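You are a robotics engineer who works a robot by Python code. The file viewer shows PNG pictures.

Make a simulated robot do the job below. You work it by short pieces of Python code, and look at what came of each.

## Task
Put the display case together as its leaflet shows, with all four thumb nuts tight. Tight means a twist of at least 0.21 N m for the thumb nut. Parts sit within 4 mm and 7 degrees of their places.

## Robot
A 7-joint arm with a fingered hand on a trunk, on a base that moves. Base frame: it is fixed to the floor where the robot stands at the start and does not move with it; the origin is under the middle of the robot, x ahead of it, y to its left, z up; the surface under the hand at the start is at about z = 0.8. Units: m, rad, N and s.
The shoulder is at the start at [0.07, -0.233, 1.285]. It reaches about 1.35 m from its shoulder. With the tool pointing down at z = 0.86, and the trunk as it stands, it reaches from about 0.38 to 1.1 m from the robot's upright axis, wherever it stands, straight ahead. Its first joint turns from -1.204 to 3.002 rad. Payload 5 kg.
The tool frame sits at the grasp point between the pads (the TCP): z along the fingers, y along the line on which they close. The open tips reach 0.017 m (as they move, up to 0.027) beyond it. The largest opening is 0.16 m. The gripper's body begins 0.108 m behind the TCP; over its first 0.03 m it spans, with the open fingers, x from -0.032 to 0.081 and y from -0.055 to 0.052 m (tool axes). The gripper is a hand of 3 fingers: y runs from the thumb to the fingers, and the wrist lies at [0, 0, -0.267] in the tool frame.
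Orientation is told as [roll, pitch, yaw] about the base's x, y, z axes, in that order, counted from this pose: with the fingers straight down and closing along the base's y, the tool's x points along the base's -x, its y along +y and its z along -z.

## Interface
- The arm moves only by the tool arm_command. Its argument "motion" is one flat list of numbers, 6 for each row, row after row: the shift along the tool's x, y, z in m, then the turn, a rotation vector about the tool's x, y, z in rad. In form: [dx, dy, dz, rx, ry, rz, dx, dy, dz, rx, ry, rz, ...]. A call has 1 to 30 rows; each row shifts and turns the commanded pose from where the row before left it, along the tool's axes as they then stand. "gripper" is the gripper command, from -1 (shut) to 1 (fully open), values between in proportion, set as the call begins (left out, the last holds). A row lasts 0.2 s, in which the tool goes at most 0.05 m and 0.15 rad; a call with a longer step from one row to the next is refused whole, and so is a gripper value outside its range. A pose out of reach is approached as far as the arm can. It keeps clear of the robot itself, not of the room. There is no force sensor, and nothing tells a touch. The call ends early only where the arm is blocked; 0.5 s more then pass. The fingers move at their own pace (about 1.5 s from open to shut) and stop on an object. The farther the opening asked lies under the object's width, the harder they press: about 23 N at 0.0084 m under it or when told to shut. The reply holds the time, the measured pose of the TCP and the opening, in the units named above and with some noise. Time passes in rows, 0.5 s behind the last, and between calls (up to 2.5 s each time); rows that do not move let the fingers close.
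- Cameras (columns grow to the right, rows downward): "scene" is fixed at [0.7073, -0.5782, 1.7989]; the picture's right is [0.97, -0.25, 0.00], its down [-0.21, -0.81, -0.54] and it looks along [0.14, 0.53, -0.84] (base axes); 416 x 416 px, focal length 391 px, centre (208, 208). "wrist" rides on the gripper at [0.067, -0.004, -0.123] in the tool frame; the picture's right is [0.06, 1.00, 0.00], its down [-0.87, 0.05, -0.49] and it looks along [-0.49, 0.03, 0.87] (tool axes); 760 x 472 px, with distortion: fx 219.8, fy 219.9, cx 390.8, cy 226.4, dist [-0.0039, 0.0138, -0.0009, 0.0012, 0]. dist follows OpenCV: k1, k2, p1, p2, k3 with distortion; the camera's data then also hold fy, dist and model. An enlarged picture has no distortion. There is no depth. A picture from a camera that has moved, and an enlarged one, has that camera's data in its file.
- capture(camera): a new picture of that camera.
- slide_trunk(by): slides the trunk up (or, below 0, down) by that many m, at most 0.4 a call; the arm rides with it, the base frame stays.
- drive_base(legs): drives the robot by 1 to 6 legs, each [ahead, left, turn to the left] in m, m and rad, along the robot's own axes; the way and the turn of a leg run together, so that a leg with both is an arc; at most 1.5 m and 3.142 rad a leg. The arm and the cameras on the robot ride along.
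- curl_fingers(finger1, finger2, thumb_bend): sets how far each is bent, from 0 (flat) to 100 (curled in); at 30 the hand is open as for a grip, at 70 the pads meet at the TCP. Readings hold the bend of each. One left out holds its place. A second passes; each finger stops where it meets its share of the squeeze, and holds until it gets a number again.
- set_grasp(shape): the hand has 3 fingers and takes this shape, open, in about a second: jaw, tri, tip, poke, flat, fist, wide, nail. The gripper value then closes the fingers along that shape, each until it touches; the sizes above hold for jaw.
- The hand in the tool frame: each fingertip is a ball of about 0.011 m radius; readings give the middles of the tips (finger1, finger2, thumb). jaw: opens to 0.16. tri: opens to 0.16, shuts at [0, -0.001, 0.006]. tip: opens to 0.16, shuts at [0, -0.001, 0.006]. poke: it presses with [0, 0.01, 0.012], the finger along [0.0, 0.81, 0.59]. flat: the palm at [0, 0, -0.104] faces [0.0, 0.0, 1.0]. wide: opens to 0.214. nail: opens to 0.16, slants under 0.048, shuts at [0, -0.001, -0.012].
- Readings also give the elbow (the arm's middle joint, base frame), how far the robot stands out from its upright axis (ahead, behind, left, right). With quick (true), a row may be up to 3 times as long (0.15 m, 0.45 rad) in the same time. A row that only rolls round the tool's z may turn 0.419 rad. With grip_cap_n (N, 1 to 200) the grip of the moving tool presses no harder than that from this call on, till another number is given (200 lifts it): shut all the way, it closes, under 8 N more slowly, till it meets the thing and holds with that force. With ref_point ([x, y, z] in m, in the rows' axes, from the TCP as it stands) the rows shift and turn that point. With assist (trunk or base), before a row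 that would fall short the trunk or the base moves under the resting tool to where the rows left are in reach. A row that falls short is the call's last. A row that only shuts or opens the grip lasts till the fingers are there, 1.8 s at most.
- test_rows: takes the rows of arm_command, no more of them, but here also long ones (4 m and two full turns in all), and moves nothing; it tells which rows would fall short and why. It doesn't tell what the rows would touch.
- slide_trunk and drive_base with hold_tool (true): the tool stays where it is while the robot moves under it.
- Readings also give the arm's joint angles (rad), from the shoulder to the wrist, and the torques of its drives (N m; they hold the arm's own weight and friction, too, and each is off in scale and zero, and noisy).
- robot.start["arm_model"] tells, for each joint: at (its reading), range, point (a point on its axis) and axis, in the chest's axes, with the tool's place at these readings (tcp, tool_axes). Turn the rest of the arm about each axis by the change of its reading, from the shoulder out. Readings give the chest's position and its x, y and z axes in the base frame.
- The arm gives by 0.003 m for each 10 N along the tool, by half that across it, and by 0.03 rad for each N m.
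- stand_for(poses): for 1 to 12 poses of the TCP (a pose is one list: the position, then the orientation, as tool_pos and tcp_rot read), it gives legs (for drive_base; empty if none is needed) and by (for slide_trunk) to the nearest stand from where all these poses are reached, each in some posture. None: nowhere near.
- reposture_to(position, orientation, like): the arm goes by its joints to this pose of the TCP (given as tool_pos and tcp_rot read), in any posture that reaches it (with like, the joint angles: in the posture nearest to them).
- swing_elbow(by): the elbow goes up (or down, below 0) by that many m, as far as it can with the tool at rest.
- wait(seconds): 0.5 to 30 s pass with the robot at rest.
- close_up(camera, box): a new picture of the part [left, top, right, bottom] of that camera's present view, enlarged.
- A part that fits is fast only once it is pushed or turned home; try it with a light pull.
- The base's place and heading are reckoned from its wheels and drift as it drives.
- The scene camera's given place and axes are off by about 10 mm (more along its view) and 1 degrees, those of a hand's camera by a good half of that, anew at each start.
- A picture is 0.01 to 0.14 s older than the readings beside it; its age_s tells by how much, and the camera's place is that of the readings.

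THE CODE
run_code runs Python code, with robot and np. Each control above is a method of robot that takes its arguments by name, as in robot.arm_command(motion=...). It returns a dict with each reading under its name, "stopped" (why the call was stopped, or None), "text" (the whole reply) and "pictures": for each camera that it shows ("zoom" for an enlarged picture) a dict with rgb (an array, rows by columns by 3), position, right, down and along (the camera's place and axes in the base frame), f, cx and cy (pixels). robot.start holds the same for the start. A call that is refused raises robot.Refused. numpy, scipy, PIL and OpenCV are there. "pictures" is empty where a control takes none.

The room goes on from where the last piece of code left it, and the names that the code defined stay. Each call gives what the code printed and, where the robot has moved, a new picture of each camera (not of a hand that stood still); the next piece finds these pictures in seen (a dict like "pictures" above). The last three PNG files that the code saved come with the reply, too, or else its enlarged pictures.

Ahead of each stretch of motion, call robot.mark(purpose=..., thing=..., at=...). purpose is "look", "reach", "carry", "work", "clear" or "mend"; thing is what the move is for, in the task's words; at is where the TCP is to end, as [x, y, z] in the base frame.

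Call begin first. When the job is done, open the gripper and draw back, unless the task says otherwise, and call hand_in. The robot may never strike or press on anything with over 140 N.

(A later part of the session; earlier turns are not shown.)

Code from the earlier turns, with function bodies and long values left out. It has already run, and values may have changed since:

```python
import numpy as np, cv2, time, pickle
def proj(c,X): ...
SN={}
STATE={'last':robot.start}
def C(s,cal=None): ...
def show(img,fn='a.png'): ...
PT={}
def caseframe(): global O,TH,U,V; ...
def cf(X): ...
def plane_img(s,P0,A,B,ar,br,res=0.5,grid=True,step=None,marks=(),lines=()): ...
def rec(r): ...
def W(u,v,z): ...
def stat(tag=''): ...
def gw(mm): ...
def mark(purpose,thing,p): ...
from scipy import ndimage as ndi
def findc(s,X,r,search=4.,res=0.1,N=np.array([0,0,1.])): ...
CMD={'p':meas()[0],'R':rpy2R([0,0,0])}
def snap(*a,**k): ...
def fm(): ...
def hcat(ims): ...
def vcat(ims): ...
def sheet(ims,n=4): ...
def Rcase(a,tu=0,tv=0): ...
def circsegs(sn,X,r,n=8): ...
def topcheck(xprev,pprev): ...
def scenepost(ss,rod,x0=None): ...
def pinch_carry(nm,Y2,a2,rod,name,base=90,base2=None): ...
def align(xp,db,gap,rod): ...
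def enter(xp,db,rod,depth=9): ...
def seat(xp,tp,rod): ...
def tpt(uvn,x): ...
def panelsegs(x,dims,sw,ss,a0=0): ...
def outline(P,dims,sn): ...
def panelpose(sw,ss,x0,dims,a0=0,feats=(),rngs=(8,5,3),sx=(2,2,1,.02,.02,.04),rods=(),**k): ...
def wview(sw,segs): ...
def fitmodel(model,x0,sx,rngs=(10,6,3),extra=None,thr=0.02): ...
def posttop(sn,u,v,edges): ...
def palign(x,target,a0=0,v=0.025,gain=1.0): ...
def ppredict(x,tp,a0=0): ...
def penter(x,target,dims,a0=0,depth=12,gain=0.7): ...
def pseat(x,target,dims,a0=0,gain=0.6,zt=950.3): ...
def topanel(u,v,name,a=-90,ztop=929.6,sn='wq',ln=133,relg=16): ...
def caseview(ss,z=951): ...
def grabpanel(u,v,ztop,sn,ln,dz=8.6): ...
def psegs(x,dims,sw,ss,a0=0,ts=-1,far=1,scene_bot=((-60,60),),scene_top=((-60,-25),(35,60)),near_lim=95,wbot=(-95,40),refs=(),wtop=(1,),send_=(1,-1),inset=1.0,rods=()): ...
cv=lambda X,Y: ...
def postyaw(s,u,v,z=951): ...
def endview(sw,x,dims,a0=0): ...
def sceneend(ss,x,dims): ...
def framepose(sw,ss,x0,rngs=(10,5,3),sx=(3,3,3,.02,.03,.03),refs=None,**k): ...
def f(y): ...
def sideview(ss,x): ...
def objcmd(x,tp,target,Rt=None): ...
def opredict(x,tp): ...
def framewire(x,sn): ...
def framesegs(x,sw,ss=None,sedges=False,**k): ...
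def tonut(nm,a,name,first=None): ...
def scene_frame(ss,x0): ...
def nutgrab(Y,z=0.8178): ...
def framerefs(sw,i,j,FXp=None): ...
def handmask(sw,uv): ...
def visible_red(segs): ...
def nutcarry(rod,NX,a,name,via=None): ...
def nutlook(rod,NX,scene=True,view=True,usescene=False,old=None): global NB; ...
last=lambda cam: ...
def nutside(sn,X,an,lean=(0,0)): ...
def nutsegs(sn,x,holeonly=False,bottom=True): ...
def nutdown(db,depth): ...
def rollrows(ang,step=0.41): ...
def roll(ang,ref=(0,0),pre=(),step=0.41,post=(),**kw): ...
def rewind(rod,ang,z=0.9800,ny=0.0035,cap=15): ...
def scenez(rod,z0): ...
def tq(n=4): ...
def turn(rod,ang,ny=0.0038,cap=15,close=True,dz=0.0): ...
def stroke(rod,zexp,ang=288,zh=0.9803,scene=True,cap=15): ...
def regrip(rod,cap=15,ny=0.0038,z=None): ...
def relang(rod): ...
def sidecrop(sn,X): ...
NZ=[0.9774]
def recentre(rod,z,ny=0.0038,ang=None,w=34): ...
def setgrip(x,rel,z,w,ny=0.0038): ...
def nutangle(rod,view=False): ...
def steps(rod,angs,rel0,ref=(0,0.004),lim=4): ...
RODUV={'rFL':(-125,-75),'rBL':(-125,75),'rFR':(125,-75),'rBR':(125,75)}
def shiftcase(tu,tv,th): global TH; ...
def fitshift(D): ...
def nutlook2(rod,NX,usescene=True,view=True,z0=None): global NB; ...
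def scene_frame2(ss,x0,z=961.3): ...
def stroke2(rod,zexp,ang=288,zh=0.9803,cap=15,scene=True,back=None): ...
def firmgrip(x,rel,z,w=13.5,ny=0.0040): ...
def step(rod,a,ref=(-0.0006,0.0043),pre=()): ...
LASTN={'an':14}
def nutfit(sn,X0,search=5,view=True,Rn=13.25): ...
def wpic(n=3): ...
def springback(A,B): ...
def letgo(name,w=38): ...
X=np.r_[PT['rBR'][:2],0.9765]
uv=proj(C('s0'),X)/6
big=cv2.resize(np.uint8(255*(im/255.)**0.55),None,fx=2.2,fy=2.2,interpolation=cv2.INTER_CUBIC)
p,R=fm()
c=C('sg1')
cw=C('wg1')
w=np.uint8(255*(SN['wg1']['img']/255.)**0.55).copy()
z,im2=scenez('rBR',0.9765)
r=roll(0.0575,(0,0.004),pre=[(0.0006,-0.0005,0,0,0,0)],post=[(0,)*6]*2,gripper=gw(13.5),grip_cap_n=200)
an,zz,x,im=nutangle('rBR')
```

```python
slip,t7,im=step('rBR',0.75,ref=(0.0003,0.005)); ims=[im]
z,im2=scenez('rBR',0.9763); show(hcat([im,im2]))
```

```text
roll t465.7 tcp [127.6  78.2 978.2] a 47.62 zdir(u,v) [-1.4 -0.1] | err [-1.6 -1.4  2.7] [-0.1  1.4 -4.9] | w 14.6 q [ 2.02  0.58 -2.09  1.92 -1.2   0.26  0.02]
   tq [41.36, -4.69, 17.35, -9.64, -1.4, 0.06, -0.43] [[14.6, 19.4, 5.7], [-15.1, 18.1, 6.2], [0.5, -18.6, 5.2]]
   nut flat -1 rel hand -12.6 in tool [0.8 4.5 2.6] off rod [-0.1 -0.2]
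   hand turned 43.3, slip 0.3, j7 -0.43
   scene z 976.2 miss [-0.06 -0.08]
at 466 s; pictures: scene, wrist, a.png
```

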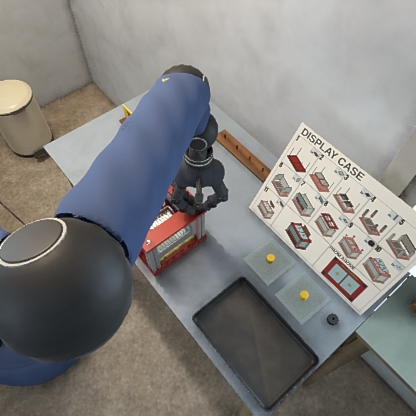

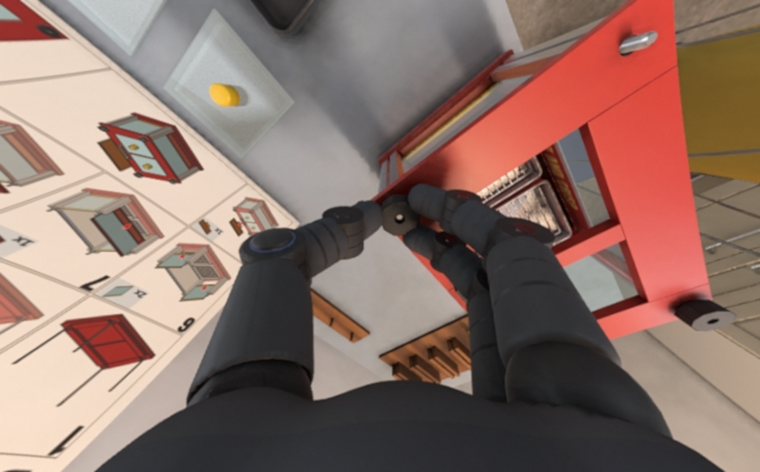

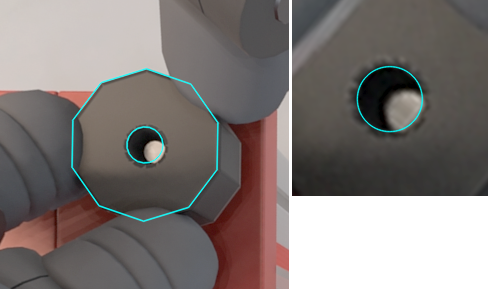

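```python
def scenez(rod,z0):
    ss='s%d'%(len(SN)+100); X=np.r_[PT[rod][:2],z0]; uv=proj(C('s0'),X)/6; snap(ss,'scene',(uv[0]-34,uv[1]-34,uv[0]+35,uv[1]+35))
    Y,im,q,d=findc(ss,X,3.25,4); c=C(ss); dd=Y-c['pos']; dh=dd[:2]; t=((X-c['pos'])[:2]@dh)/(dh@dh); Z=c['pos']+t*dd
    print('   scene z %.2f'%(Z[2]*1e3),'miss',np.round(cf(Z)[:2]*1e3-cf(X)[:2]*1e3,2)); return Z[2],im
z,im2=scenez('rBR',0.9763)
slip,t7,im=step('rBR',0.5,ref=(0.0003,0.0047),pre=[(0,0,-0.0003,0,0,0)]); z,im2=scenez('rBR',0.9762); ims=[im,im2]
if abs(slip)<6 and t7<-0.05:
    slip,t7,im=step('rBR',0.5,ref=(0.0003,0.0047)); z,im2=scenez('rBR',0.9762); ims+=[im,im2]
show(hcat(ims))
```

```text
scene z 976.18 miss [-0.06 -0.08]
roll t467.1 tcp [129.8  76.  978.7] a 19.37 zdir(u,v) [ 0.4 -4.1] | err [-0.9 -1.7  2.9] [-4.1 -0.4  2.1] | w 15.0 q [ 1.99  0.59 -2.05  1.92 -1.24  0.25  0.5 ]
   tq [45.57, -5.62, 22.77, -8.81, -0.08, -0.49, -0.45] [[14.8, 16.0, 6.3], [-15.1, 18.1, 6.2], [-0.3, -17.7, 4.0]]
   nut flat -4 rel hand 12.6 in tool [-1.1  5.8  2.3] off rod [-0.5  0.2]
   hand turned 28.2, slip 25.2, j7 -0.45
   scene z 976.31 miss [-0.07 -0.1 ]
at 467 s; pictures: scene, wrist, a.png
```

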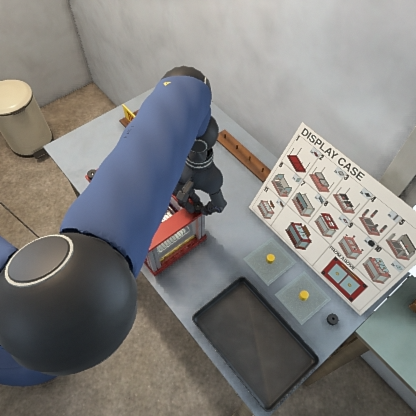

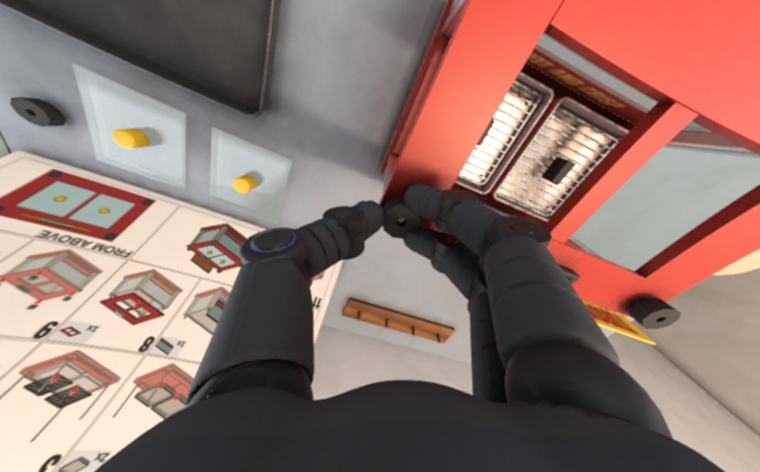

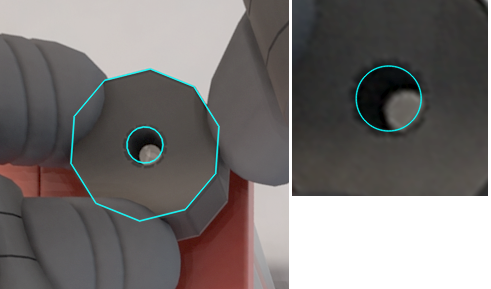

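```python
def roddepth(sn,rod,z=0.9765):
    X=np.r_[PT[rod][:2],z]; Y,an,ap,im=nutfit(sn,X,4)
    # subpixel decagon
    def model(x):
        T=W(x[0],x[1],z*1e3); S=[]
        for k in range(10):
            t=x[2]+np.radians(36*k); n=np.cos(t)*U+np.sin(t)*V; tt=-np.sin(t)*U+np.cos(t)*V
            S.append((sn,T+(x[3]*n-3*tt)*1e-3,T+(x[3]*n+3*tt)*1e-3,5))
        return S
    x,sd,m=fitmodel(model,np.r_[cf(Y)[:2]*1e3,np.radians(an),ap],[0.3,0.3,0.03,0.2],rngs=(3,2))
    Y=W(x[0],x[1],z*1e3); c=C(sn)['pos']; d=(c-Y); sl=np.array([d@U,d@V])/d[2]
    I=plane_img(sn,Y,U,V,(-5,5),(-5,5),0.04,grid=False); g=np.log(I.astype(np.float32).mean(2)+8); g=cv2.GaussianBlur(g,(0,0),2)
    gx=cv2.Sobel(g,cv2.CV_32F,1,0); gy=-cv2.Sobel(g,cv2.CV_32F,0,1); a0=np.arctan2(sl[1],sl[0]); best=(-1e9,)
    t=a0+np.pi+np.linspace(-1.4,1.4,40); e=sl/np.linalg.norm(sl); e2=np.array([-e[1],e[0]])
    for h in np.arange(2,6,0.025):
        for l in np.arange(-0.3,0.31,0.05):
            rr=RR[0]; cc=sl*h+l*e2; P=cc+rr*np.c_[np.cos(t),np.sin(t)]; co=[125-P[:,1]/0.04,125+P[:,0]/0.04]
            S=-(ndi.map_coordinates(gx,co,order=1)*np.cos(t)+ndi.map_coordinates(gy,co,order=1)*np.sin(t)).mean()
            if S>best[0]: best=(S,h,l,cc)
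    S,h,l,cc=best; im=np.uint8(255*(I/255.)**0.6).copy(); cv2.circle(im,(int(125+cc[0]/0.04),int(125-cc[1]/0.04)),int(RR[0]/0.04),(0,255,255),1,cv2.LINE_AA); cv2.circle(im,(125,125),int(3.25/0.04),(0,255,0),1,cv2.LINE_AA)
    a=np.degrees(SN[sn]['rpy'][2]-TH); cv2.putText(im,'%s %s a%.0f h%.2f'%(sn,rod,a,h),(2,14),0,0.45,(0,255,255),1,cv2.LINE_AA)
    return h,l,np.degrees(x[2]),x[3],a,im
RR=[2.1]
L=[]
for k,s in SN.items():
    if k[0]=='w' and k[1:].isdigit() and int(k[1:])>200 and s['box']==(335,165,461,265) or (k[0]=='w' and k[1:].isdigit() and int(k[1:])>200 and list(s['box'])==[335,165,461,265]):
        p=s['tcp']
        for rod in RODUV:
            if np.linalg.norm(p[:2]-PT[rod][:2])<0.012 and p[2]<0.984: L.append((k,rod))
print(len(L),L)
```

```text
60 [('w217', 'rBL'), ('w219', 'rBL'), ('w220', 'rBL'), ('w221', 'rBL'), ('w223', 'rBL'), ('w224', 'rBL'), ('w226', 'rBL'), ('w227', 'rBL'), ('w229', 'rBL'), ('w230', 'rBL'), ('w231', 'rBL'), ('w232', 'rBL'), ('w233', 'rBL'), ('w235', 'rBL'), ('w236', 'rBL'), ('w237', 'rBL'), ('w238', 'rBL'), ('w239', 'rBL'), ('w241', 'rBL'), ('w242', 'rBL'), ('w243', 'rBL'), ('w244', 'rBL'), ('w245', 'rBL'), ('w246', 'rBL'), ('w247', 'rBL'), ('w248', 'rBL'), ('w251', 'rBL'), ('w269', 'rFL'), ('w271', 'rFL'), ('w273', 'rFL'), ('w275', 'rFL'), ('w277', 'rFL'), ('w279', 'rFL'), ('w280', 'rFL'), ('w282', 'rFL'), ('w283', 'rFL'), ('w284', 'rFL'), ('w285', 'rFL'), ('w286', 'rFL'), ('w288', 'rFL'), ('w289', 'rFL'), ('w290', 'rFL'), ('w291', 'rFL'), ('w292', 'rFL'), ('w293', 'rFL'), ('w294', 'rFL'), ('w295', 'rFL'), ('w309', 'rBR'), ('w311', 'rBR'), ('w313', 'rBR'), ('w315', 'rBR'), ('w317', 'rBR'), ('w319', 'rBR'), ('w321', 'rBR'), ('w323', 'rBR'), ('w324', 'rBR'), ('w327', 'rBR'), ('w329', 'rBR'), ('w330', 'rBR'), ('w333', 'rBR')]
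at 467 s; pictures: none, as the robot has not moved
```

```python
ims=[]
for k,rod in L[22:27]+L[33:47]+L[51:]:
    try:
        h,l,an,ap,a,im=roddepth(k,rod); print(k,rod,'a %.0f'%a,'depth %.2f'%h,'lat %.2f'%l,'flat %.1f'%an,'ap %.2f'%ap); ims.append(im)
    except Exception as e: print(k,'ERR',e)
show(sheet(ims,7))
```

```text
w245 rBL a 82 depth 4.67 lat -0.20 flat 15.2 ap 12.98
w246 rBL a 82 depth 4.70 lat -0.20 flat 15.3 ap 12.98
w247 rBL a 48 depth 4.52 lat -0.10 flat 6.2 ap 12.98
w248 rBL a 48 depth 4.55 lat -0.05 flat 5.8 ap 13.00
w251 rBL a 47 depth 4.55 lat -0.05 flat 7.0 ap 13.13
w280 rFL a 82 depth 4.90 lat -0.15 flat 13.8 ap 13.01
w282 rFL a 39 depth 4.65 lat -0.05 flat 5.6 ap 13.07
w283 rFL a 5 depth 4.57 lat 0.10 flat 8.4 ap 13.02
w284 rFL a -30 depth 4.37 lat -0.30 flat 11.9 ap 13.02
w285 rFL a -61 depth 4.55 lat 0.15 flat 15.8 ap 13.18
w286 rFL a 125 depth 4.40 lat -0.10 flat 14.8 ap 13.19
w288 rFL a 125 depth 4.40 lat -0.10 flat 14.8 ap 13.19
w289 rFL a 89 depth 4.57 lat 0.05 flat 16.8 ap 13.01
w290 rFL a 54 depth 4.17 lat -0.15 flat -15.1 ap 12.99
w291 rFL a 20 depth 4.10 lat 0.05 flat -12.7 ap 12.97
w292 rFL a -9 depth 4.12 lat 0.05 flat 3.0 ap 12.97
w293 rFL a -29 depth 4.10 lat -0.20 flat -14.5 ap 13.00
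w294 rFL a -59 depth 4.22 lat 0.20 flat -1.1 ap 13.04
w295 rFL a -60 depth 4.12 lat 0.20 flat -0.3 ap 12.97
w317 rBR a -95 depth 4.75 lat 0.05 flat 7.2 ap 13.42
w319 rBR a -96 depth 4.12 lat 0.15 flat 1.0 ap 13.44
w321 rBR a 111 depth 4.47 lat -0.15 flat 2.2 ap 13.03
w323 rBR a 53 depth 4.17 lat -0.10 flat -6.8 ap 13.00
w324 rBR a 24 depth 4.40 lat 0.15 flat -13.7 ap 13.08
w327 rBR a 94 depth 4.55 lat -0.10 flat -16.8 ap 13.01
w329 rBR a 91 depth 4.50 lat 0.15 flat 6.1 ap 13.06
w330 rBR a 48 depth 4.15 lat -0.05 flat -1.7 ap 12.93
w333 rBR a 19 depth 4.20 lat -0.10 flat -4.5 ap 12.97
at 467 s; pictures: a.png
```

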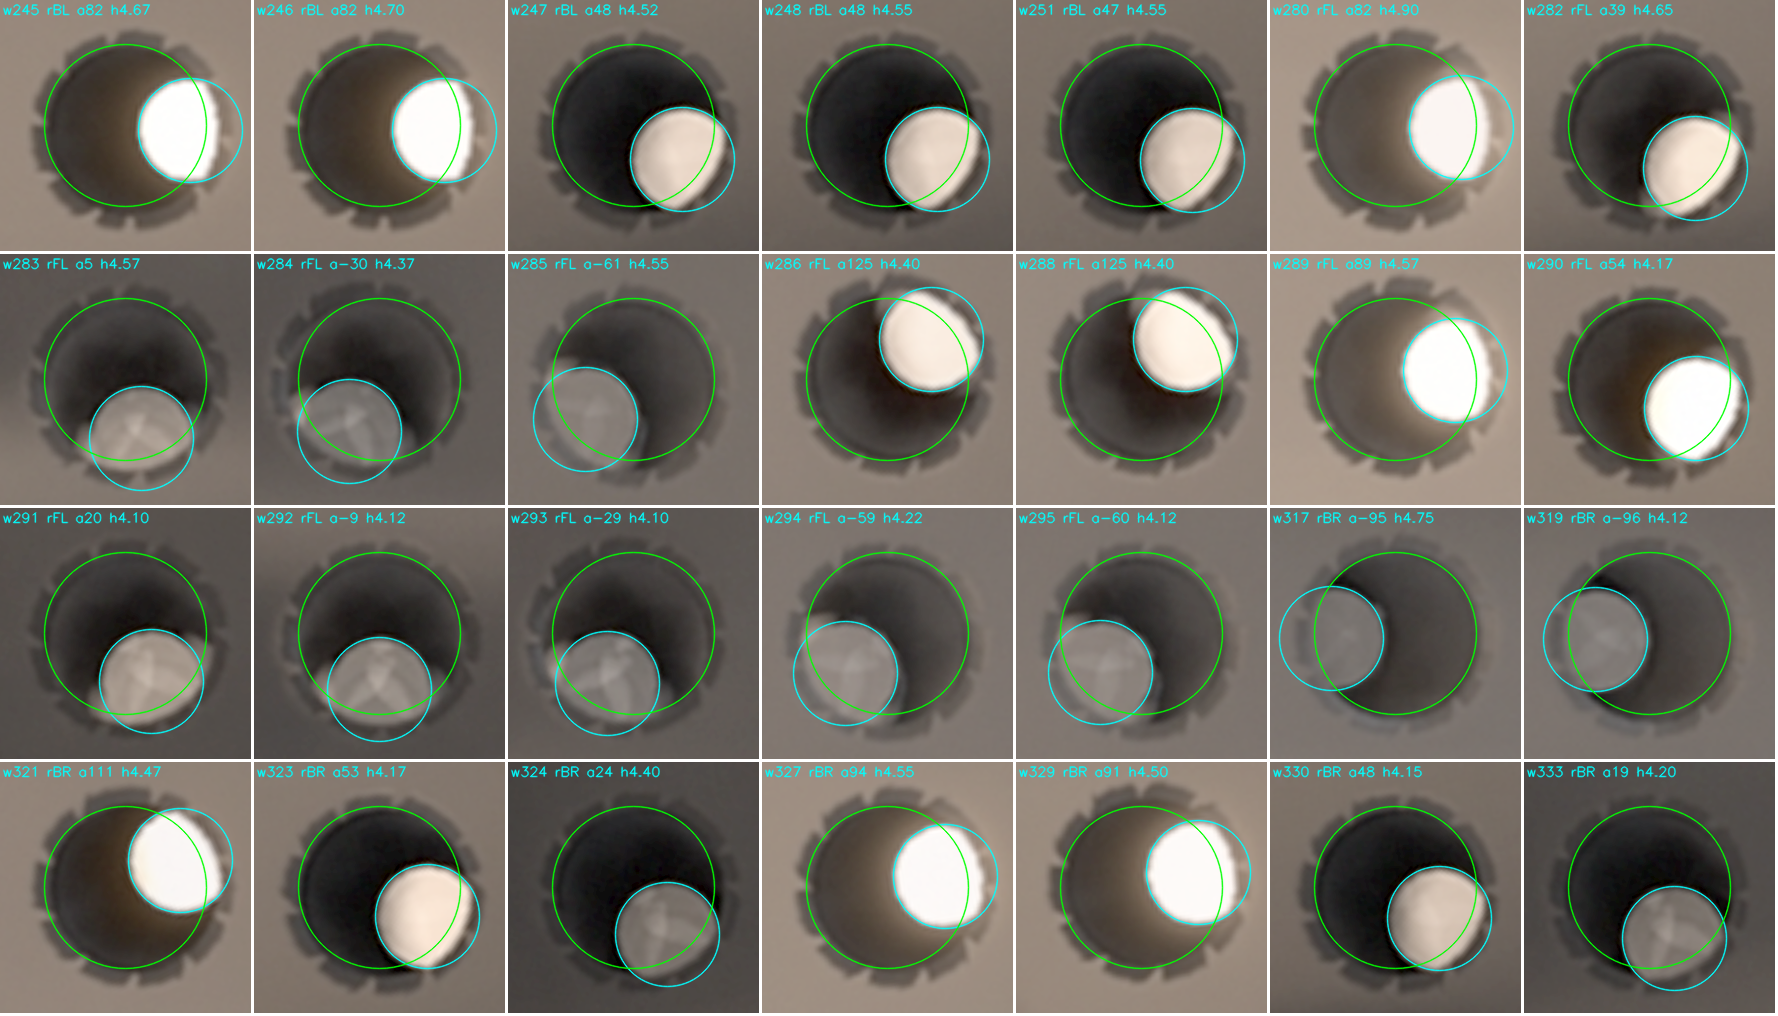

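```python
ims=[]
def state(tag=''):
    r=STATE['last']; an,z,x,im=nutangle('rBR'); print(tag,'t',r['t'],'w',r['gripper_width'],r['bend'],np.round(np.array(r['fingertips'])*1e3,1).tolist(),r['joint torques']); return im
ims.append(state())
for i in range(3):
    rec(robot.wait(seconds=0.5)); ims.append(state())
show(hcat(ims))
```

```text
nut flat -5 rel hand 11.6 in tool [-1.1  5.8  2.3] off rod [-0.5  0.2]
 t 467.1 w 0.015 [67.0, 66.0, 66.0] [[14.8, 16.0, 6.3], [-15.1, 18.1, 6.2], [-0.3, -17.7, 4.0]] [45.57, -5.62, 22.77, -8.81, -0.08, -0.49, -0.45]
   nut flat -9 rel hand 7.9 in tool [-1.2  5.6  2.4] off rod [-1.1 -0.1]
 t 467.7 w 0.0156 [68.0, 67.0, 66.0] [[14.5, 14.5, 4.9], [-15.5, 17.0, 6.0], [-0.3, -17.7, 4.0]] [45.79, -7.32, 23.25, -6.41, -0.18, 0.36, -0.57]
   nut flat -10 rel hand 7.0 in tool [-1.3  5.5  2.5] off rod [-1.3 -0.1]
 t 468.2 w 0.0147 [68.0, 67.0, 66.0] [[15.5, 15.3, 6.2], [-15.6, 18.0, 5.8], [-0.3, -17.7, 4.0]] [45.09, -8.15, 22.71, -9.23, 0.28, 0.51, -0.41]
   nut flat -10 rel hand 6.9 in tool [-1.2  5.2  2.4] off rod [-1.1 -0. ]
 t 468.7 w 0.0141 [68.0, 67.0, 67.0] [[15.5, 15.3, 6.2], [-15.0, 17.0, 6.2], [0.4, -19.3, 5.0]] [44.31, -6.53, 23.13, -9.84, 0.04, 0.02, -0.48]
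at 469 s; pictures: scene, wrist, a.png
```

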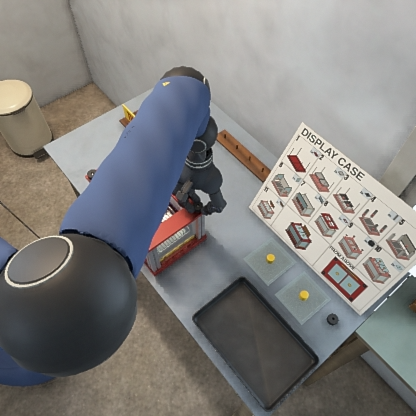

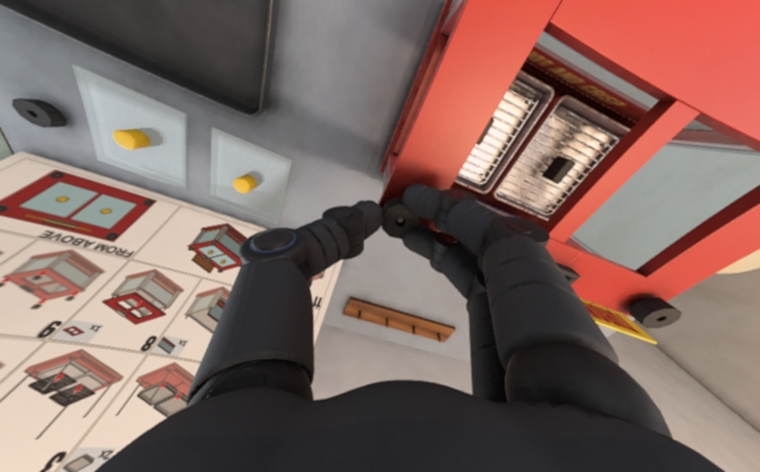

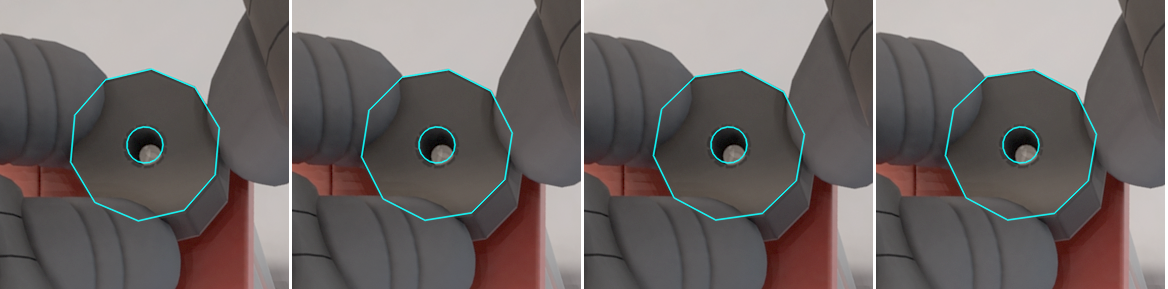

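```python
z,im=scenez('rBR',0.9762)
uvB=proj(C('s0'),np.r_[PT['rBR'][:2],0.9765])/6
LS=[k for k,s in SN.items() if k[0]=='s' and k[1:].isdigit() and int(k[1:])>308 and abs((s['box'][0]+s['box'][2])/2-uvB[0])<4]
print(LS)
ims=[]
for k in LS:
    X=np.r_[PT['rBR'][:2],0.9765]
    I=plane_img(k,X,U,V,(-24,24),(-24,24),0.16,grid=False); I=np.uint8(255*np.clip(I/255.*1.3,0,1)**0.55).copy()
    cv2.circle(I,(150,150),int(3.25/0.16),(0,255,0),1,cv2.LINE_AA); cv2.putText(I,k,(2,14),0,0.5,(0,255,255),1); ims.append(I)
show(sheet(ims,6))
```

```text
scene z 976.30 miss [-0.06 -0.08]
['s310', 's312', 's314', 's316', 's318', 's320', 's322', 's328', 's331', 's332', 's334', 's339']
at 469 s; pictures: a.png
```

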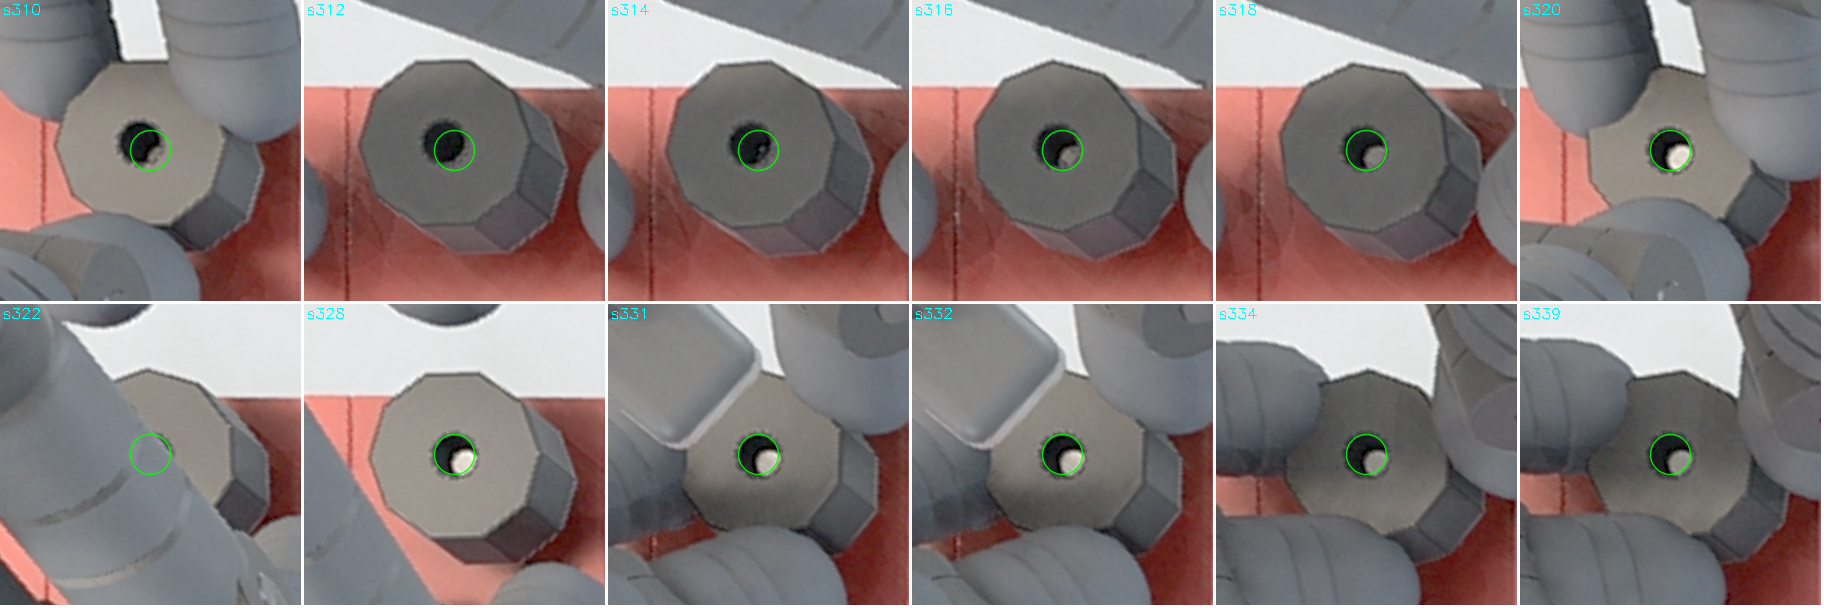

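```python
def scenenut(sn,rod,z0,an0,ks=range(10)):
    u0,v0=RODUV[rod]; c=cf(C(sn)['pos'])*1e3; e=np.array([c[0]-u0,c[1]-v0]); e/=np.linalg.norm(e); e2=np.array([-e[1],e[0]])
    def model(x):
        T=W(u0+x[1]*e2[0],v0+x[1]*e2[1],x[0]); S=[]
        for k in ks:
            t=x[2]+np.radians(36*k); n=np.cos(t)*U+np.sin(t)*V; tt=-np.sin(t)*U+np.cos(t)*V
            S.append((sn,T+(x[3]*n-3*tt)*1e-3,T+(x[3]*n+3*tt)*1e-3,6))
        return S
    x,sd,m=fitmodel(model,[z0,0,np.radians(an0),13.2],[0.5,0.1,0.05,0.1],rngs=(2.5,1.5))
    return x,sd,m
for k,z0,an in [('s312',979.9,-17),('s314',979.1,-14),('s316',978.3,3),('s318',977.5,9),('s320',976.6,2),('s322',976.6,2),('s328',976.4,-17),('s331',976.3,-1),('s334',976.3,-4),('s339',976.3,-10)]:
    x,sd,m=scenenut(k,'rBR',z0,an); print(k,np.round(x[:2],2),'an %.1f ap %.2f'%(np.degrees(x[2]),x[3]),np.round(sd[0],2),np.round(m,2))
```

```text
s312 [980.17  -0.01] an -16.3 ap 13.10 0.19 0.3
s314 [979.32  -0.  ] an -14.0 ap 13.10 0.19 0.31
s316 [978.54   0.06] an 3.7 ap 13.11 0.19 0.4
s318 [977.76   0.06] an 8.5 ap 13.09 0.19 0.33
s320 [976.51  -0.07] an 1.4 ap 13.20 0.23 0.47
s322 [976.81  -0.01] an 2.1 ap 13.20 0.25 0.15
s328 [976.67  -0.08] an -17.0 ap 13.20 0.19 0.18
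s331 [976.33   0.01] an -2.3 ap 12.99 0.2 0.49
s334 [976.43   0.  ] an -3.4 ap 13.09 0.2 0.38
s339 [976.32   0.01] an -9.7 ap 13.05 0.2 0.45
at 469 s; pictures: none, as the robot has not moved
```

```python
LASTN['an']=-10
slip,t7,im=step('rBR',0.75,ref=(-0.0005,0.005)); ims=[im]
if t7<-0.1:
    slip,t7,im=step('rBR',0.6,ref=(-0.0005,0.005)); ims.append(im)
show(hcat(ims))
```

```text
roll t470.2 tcp [129.6  72.6 978.8] a -24.06 zdir(u,v) [0.7 4.1] | err [-0.6 -1.5  3. ] [ 4.1 -0.7 -5.9] | w 12.9 q [ 1.99  0.6  -2.05  1.94 -1.24  0.23  1.26]
   tq [44.37, -6.12, 23.33, -11.65, 0.29, -0.79, -0.51] [[15.5, 15.3, 6.2], [-14.6, 18.0, 5.4], [-0.4, -16.8, 3.6]]
   nut flat -15 rel hand 9.1 in tool [-1.   6.5  2.5] off rod [-0.4  1.4]
   hand turned 43.2, slip 2.2, j7 -0.51
roll t471.5 tcp [127.7  70.8 980.1] a -57.18 zdir(u,v) [ 6.1 -2. ] | err [-0.2 -1.2  4.3] [-2.1 -6.1 16.1] | w 13.6 q [ 1.97  0.6  -2.01  1.94 -1.28  0.23  1.84]
   tq [42.3, -5.29, 19.98, -7.41, 0.05, 0.77, -0.6] [[15.1, 19.3, 6.4], [-14.3, 17.7, 6.9], [-0.6, -20.1, 4.9]]
   nut flat -12 rel hand 9.2 in tool [0.5 4.9 3.8] off rod [-0.4 -0.2]
   hand turned 33.2, slip 0.2, j7 -0.60
at 471 s; pictures: scene, wrist, a.png
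```

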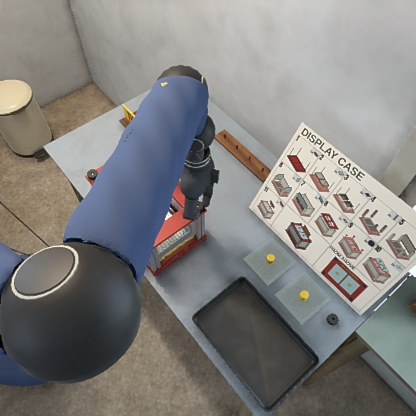

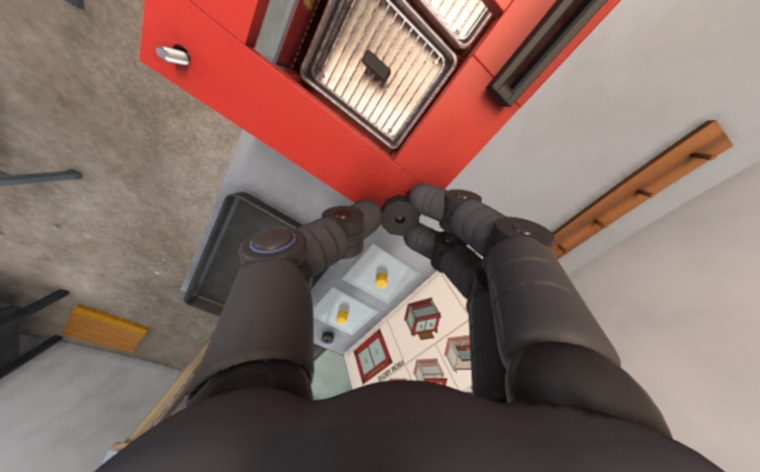

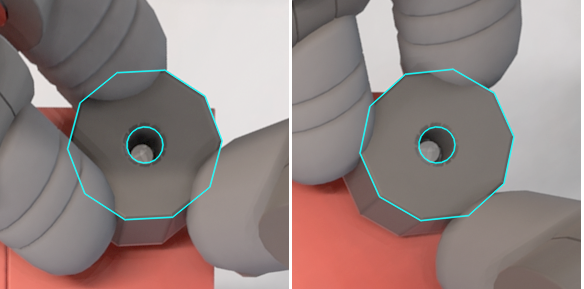

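```python
ims=[]; A0=wpic()
for i in range(3):
    rec(robot.wait(seconds=0.5)); stat(); ims.append(state()); springback(A0,wpic())
show(hcat(ims))
```

```text
t472.0 tcp [126.2  71.1 980.1] a -58.32 zdir(u,v) [ 0.6 -6.7] | err [-1.8 -0.9  4.3] [-6.7 -0.6 -3.9] | w 13.7 q [ 1.97  0.61 -2.01  1.93 -1.27  0.23  1.86]
   nut flat -10 rel hand 12.3 in tool [-0.7  5.   2.8] off rod [-0.6  0.2]
 t 472.0 w 0.0137 [66.0, 66.0, 67.0] [[14.7, 18.1, 7.3], [-14.3, 17.7, 6.9], [0.6, -18.6, 5.0]] [43.99, -5.59, 20.48, -8.54, -0.36, -0.18, -0.3]
   hand turned (mrad, u v z) [ -3.9   6.9 -24.6] shift [-0.7  0.5  0. ] n 179 med res 0.37 => twist 0.82 N m
 t472.5 tcp [126.2  71.1 980.1] a -58.44 zdir(u,v) [ 0.6 -6.7] | err [-1.8 -0.9  4.3] [-6.7 -0.6 -5.9] | w 13.7 q [ 1.97  0.61 -2.01  1.93 -1.27  0.24  1.86]
   nut flat -10 rel hand 12.4 in tool [-0.7  5.   2.8] off rod [-0.6  0.2]
 t 472.5 w 0.0137 [66.0, 66.0, 67.0] [[14.7, 18.1, 7.3], [-14.3, 17.7, 6.9], [0.6, -18.6, 5.0]] [42.28, -6.54, 20.66, -8.77, -0.25, -0.25, -0.54]
   hand turned (mrad, u v z) [ -4.3   7.3 -26.3] shift [-0.7  0.7  0.2] n 179 med res 0.43 => twist 0.88 N m
 t473.0 tcp [126.2  71.1 980.1] a -58.44 zdir(u,v) [ 0.6 -6.7] | err [-1.8 -0.9  4.3] [-6.7 -0.6 -5.9] | w 13.7 q [ 1.97  0.61 -2.01  1.93 -1.27  0.24  1.86]
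   nut flat -10 rel hand 12.4 in tool [-0.6  5.   2.8] off rod [-0.6  0.2]
 t 473.0 w 0.0137 [66.0, 66.0, 67.0] [[14.7, 18.1, 7.3], [-14.3, 17.7, 6.9], [0.6, -18.6, 5.0]] [43.7, -6.07, 18.93, -8.42, -0.59, 0.01, -0.28]
   hand turned (mrad, u v z) [ -4.1   7.2 -26.6] shift [-0.7  0.7  0.2] n 179 med res 0.46 => twist 0.89 N m
at 473 s; pictures: scene, wrist, a.png
```

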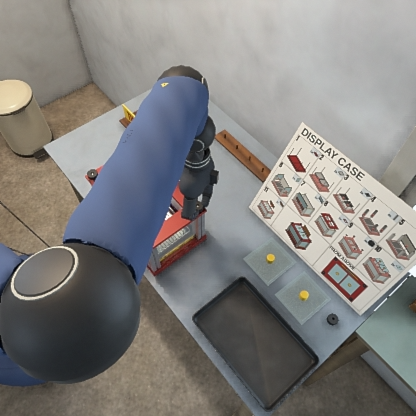

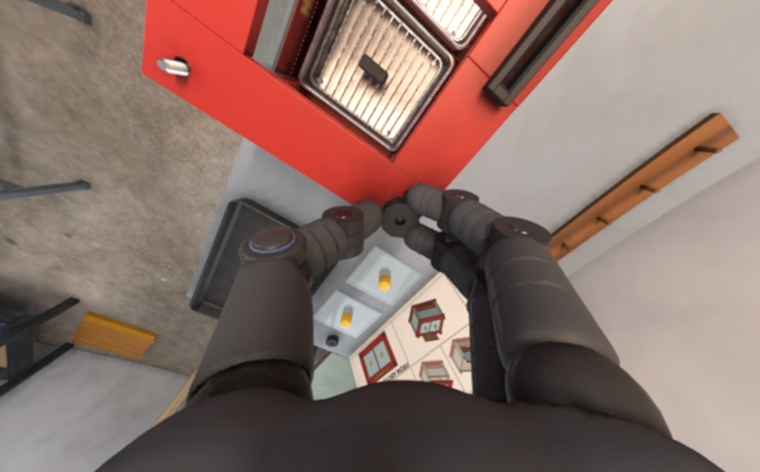

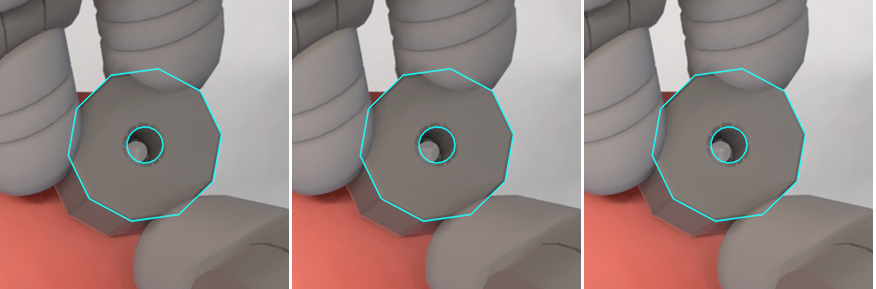

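```python
k2=[k for k in SN if k.startswith('w') and k[1:].isdigit()][-1]
def g(k): return np.uint8(255*np.clip(SN[k]['img']/255.*1.25,0,1)**0.55)
ims=[]
for k in ['w294',k2,'w323','w329']:
    im=g(k).copy(); cv2.putText(im,k,(4,20),0,0.7,(0,255,255),2)
    for x in range(0,630,70): cv2.line(im,(x,0),(x,500),(0,200,0),1)
    for y in range(0,500,70): cv2.line(im,(0,y),(630,y),(0,200,0),1)
    ims.append(im)
show(vcat([hcat(ims[:2]),hcat(ims[2:])]))
```

```text
at 473 s; pictures: a.png
```

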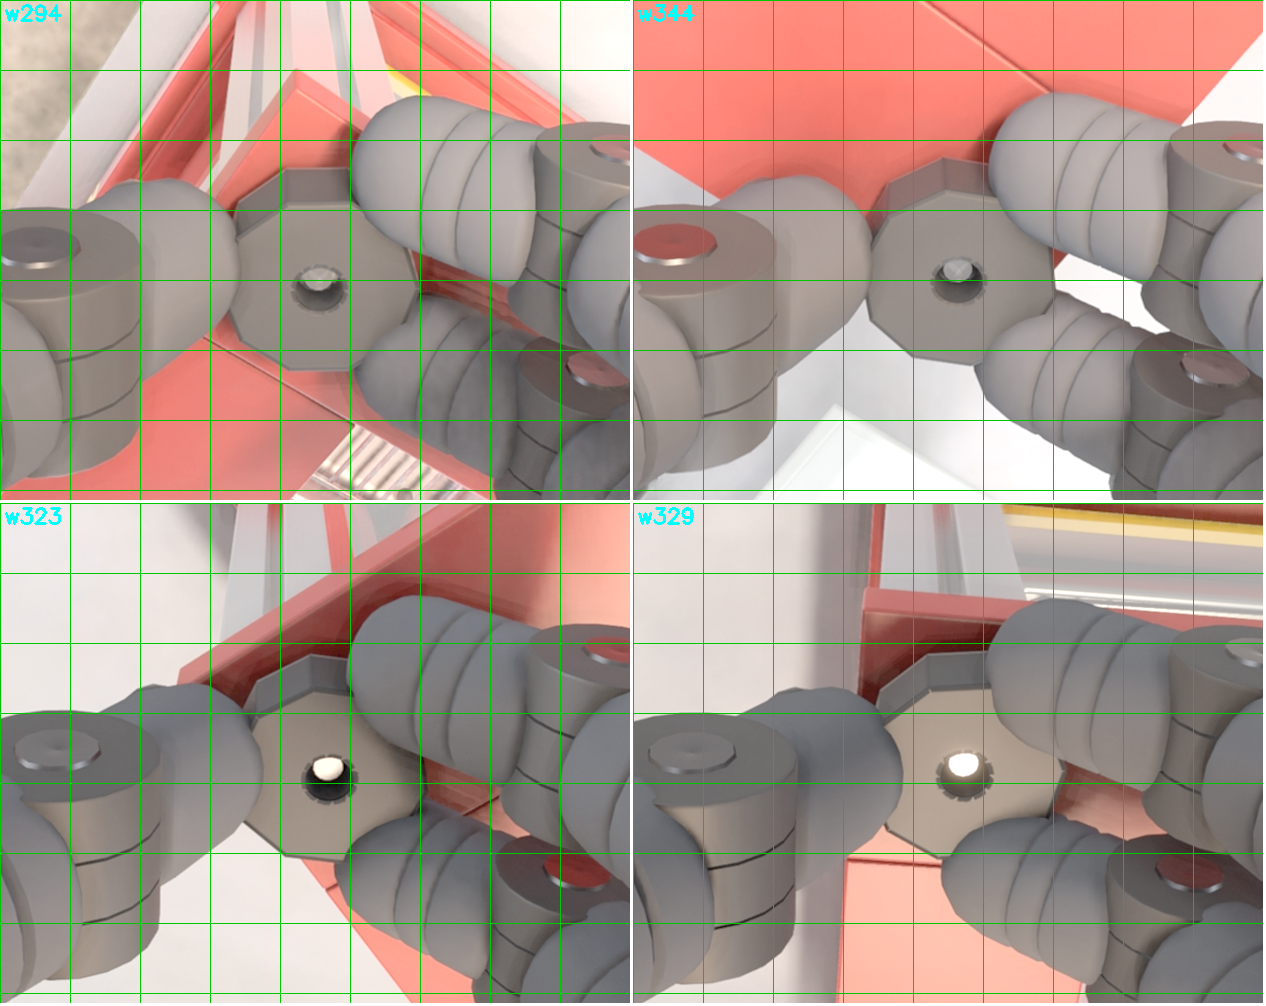

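```python
ks=[k for k in SN if k.startswith('w') and k[1:].isdigit() and int(k[1:])>=333]
ims=[]
for k,rod in [('w284','rFL'),('w293','rFL'),('w285','rFL'),('w295','rFL')]+[(k,'rBR') for k in ks]:
    h,l,an,ap,a,im=roddepth(k,rod); print(k,rod,'a %.0f'%a,'depth %.2f'%h,'lat %.2f'%l,'flat %.1f'%an,'ap %.2f'%ap); ims.append(im)
z,im=scenez('rBR',0.9762); ims.append(im)
show(sheet([cv2.resize(i,(250,250)) for i in ims],7))
```

```text
w284 rFL a -30 depth 4.37 lat -0.30 flat 11.9 ap 13.02
w293 rFL a -29 depth 4.10 lat -0.20 flat -14.5 ap 13.00
w285 rFL a -61 depth 4.55 lat 0.15 flat 15.8 ap 13.18
w295 rFL a -60 depth 4.12 lat 0.20 flat -0.3 ap 12.97
w333 rBR a 19 depth 4.20 lat -0.10 flat -4.5 ap 12.97
w335 rBR a 19 depth 4.20 lat -0.10 flat -5.2 ap 12.97
w336 rBR a 19 depth 4.25 lat -0.10 flat -9.4 ap 12.96
w337 rBR a 19 depth 4.20 lat -0.15 flat -10.0 ap 12.97
w338 rBR a 19 depth 4.25 lat -0.10 flat -10.3 ap 12.97
w340 rBR a -24 depth 3.65 lat -0.00 flat -15.0 ap 13.27
w341 rBR a -57 depth 3.87 lat -0.05 flat -12.1 ap 13.27
w342 rBR a -58 depth 3.80 lat -0.00 flat -10.4 ap 13.24
w343 rBR a -58 depth 3.82 lat -0.00 flat -10.3 ap 13.24
w344 rBR a -58 depth 3.82 lat -0.00 flat -10.3 ap 13.25
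   scene z 975.60 miss [-0.32 -0.41]
at 473 s; pictures: a.png
```

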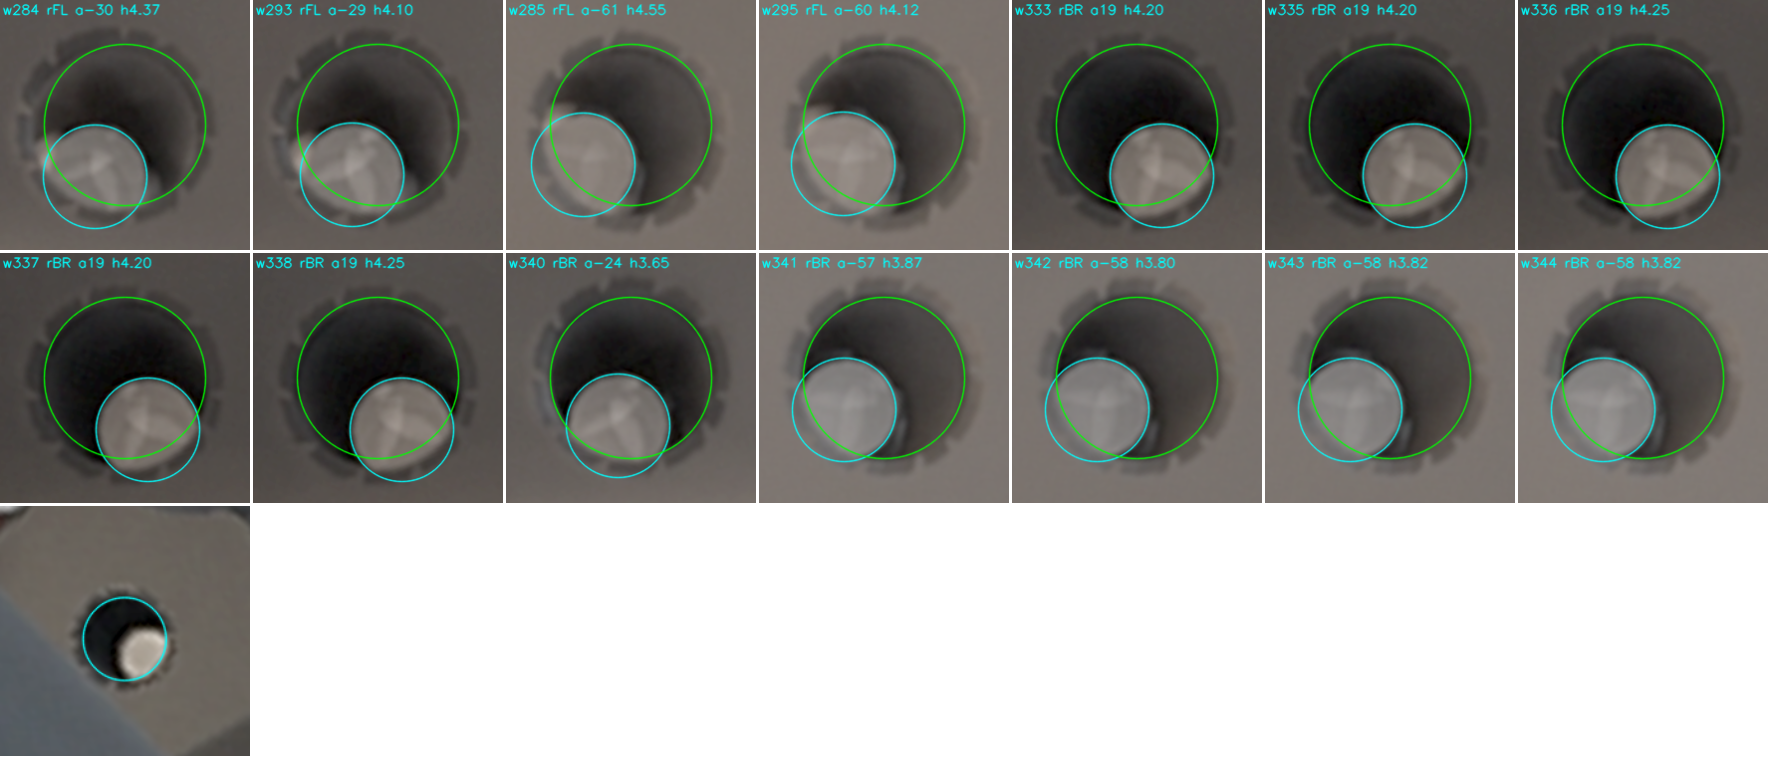

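```python
print(cf(CMD['p'])*1e3)
r=roll(-np.radians(192.4+36),(-0.0005,0.0048),pre=[(0,)*6]*2+[(0,0,-0.0013,0,0,0)],gripper=gw(40),grip_cap_n=200)
NZ[0]=0.9762
an,zz,x,im=nutangle('rBR'); k=[k for k in SN if k.startswith('w') and k[1:].isdigit()][-1]
h,l,an2,ap,a,imd=roddepth(k,'rBR'); print('depth',h,l,ap)
z,im2=scenez('rBR',0.9762); ks=[k for k in SN if k.startswith('s') and k[1:].isdigit()][-1]
xx,sd,m=scenenut(ks,'rBR',976.3,an); print(xx,m)
snap('sN4','scene',(80,140,218,278)); print('FR rod',findc('sN4',PT['rFR'],2.25,4)[3])
show(hcat([im,imd,im2])); show(SN['sN4']['img'],'b.png')
```

```text
[127.972   72.0165 975.7678]
roll t477.0 tcp [120.2  75.4 980.2] a 170.30 zdir(u,v) [-4.3 -7.4] | err [-1.  -2.2  3.1] [-7.4  4.3 -0. ] | w 40.2 q [ 2.15  0.5  -2.29  1.95 -1.01  0.33 -2.06]
   tq [46.47, -4.87, 21.18, -11.53, -0.71, 0.08, -0.5] [[15.0, 30.8, 5.9], [-14.8, 31.2, 7.2], [-0.5, -32.8, 5.5]]
   nut flat -10 rel hand -0.3 in tool [-2.1  5.8  4.2] off rod [ 0.9 -3. ]
depth 3.4749999999999948 -5.551115123125783e-17 13.450096161162364
   scene z 975.38 miss [-1.21 -1.56]
[975.4285  -0.1024  -0.1608  13.3578] 0.2832113025784845
FR rod (np.float64(-0.8592973887920374), np.float64(-1.7361357361078262))
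at 477 s; pictures: scene, wrist, a.png, b.png
```

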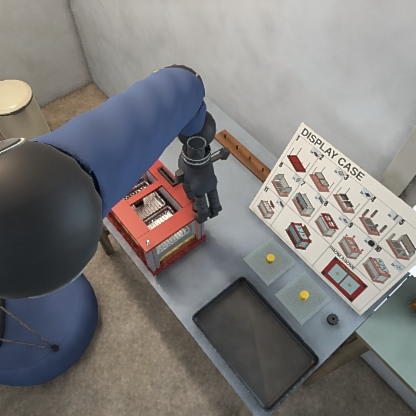

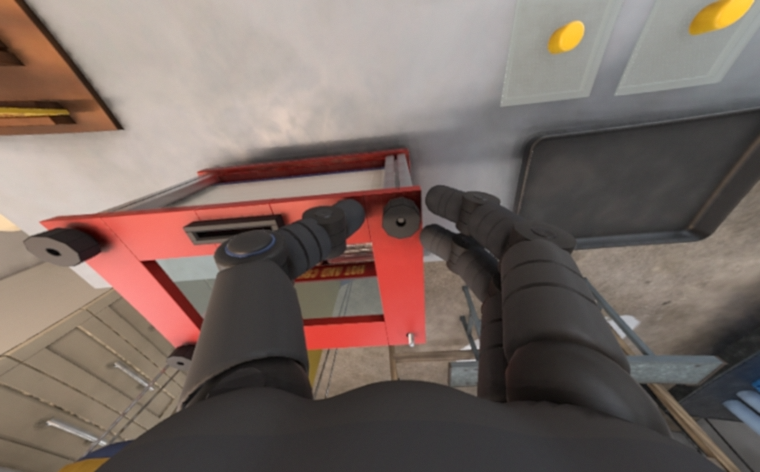

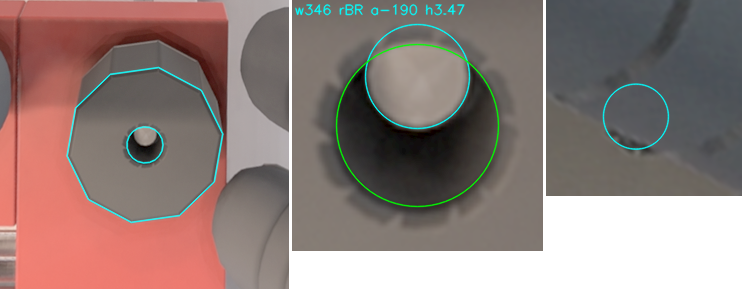

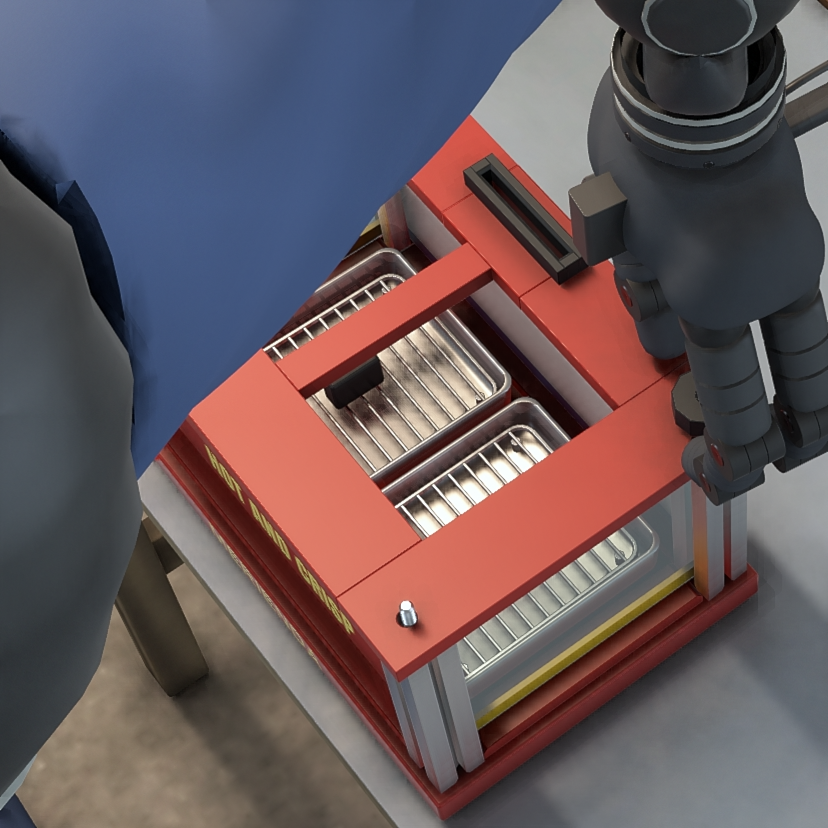

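```python
snap('wn1','wrist',(15,205,125,290),S=6)
snap('wn3','wrist',(355,175,445,255),S=6)
snap('sleaf','scene',(335,215,404,284))
def gm(k,g=0.5,s=1.3,f=1.4): return cv2.resize(np.uint8(255*np.clip(SN[k]['img']/255.*s,0,1)**g),None,fx=f,fy=f,interpolation=cv2.INTER_CUBIC)
show(hcat([gm('wn1'),gm('wn3')]))
show(gm('sleaf',1,1,2.2),'b.png')
```

```text
at 477 s; pictures: a.png, b.png
```

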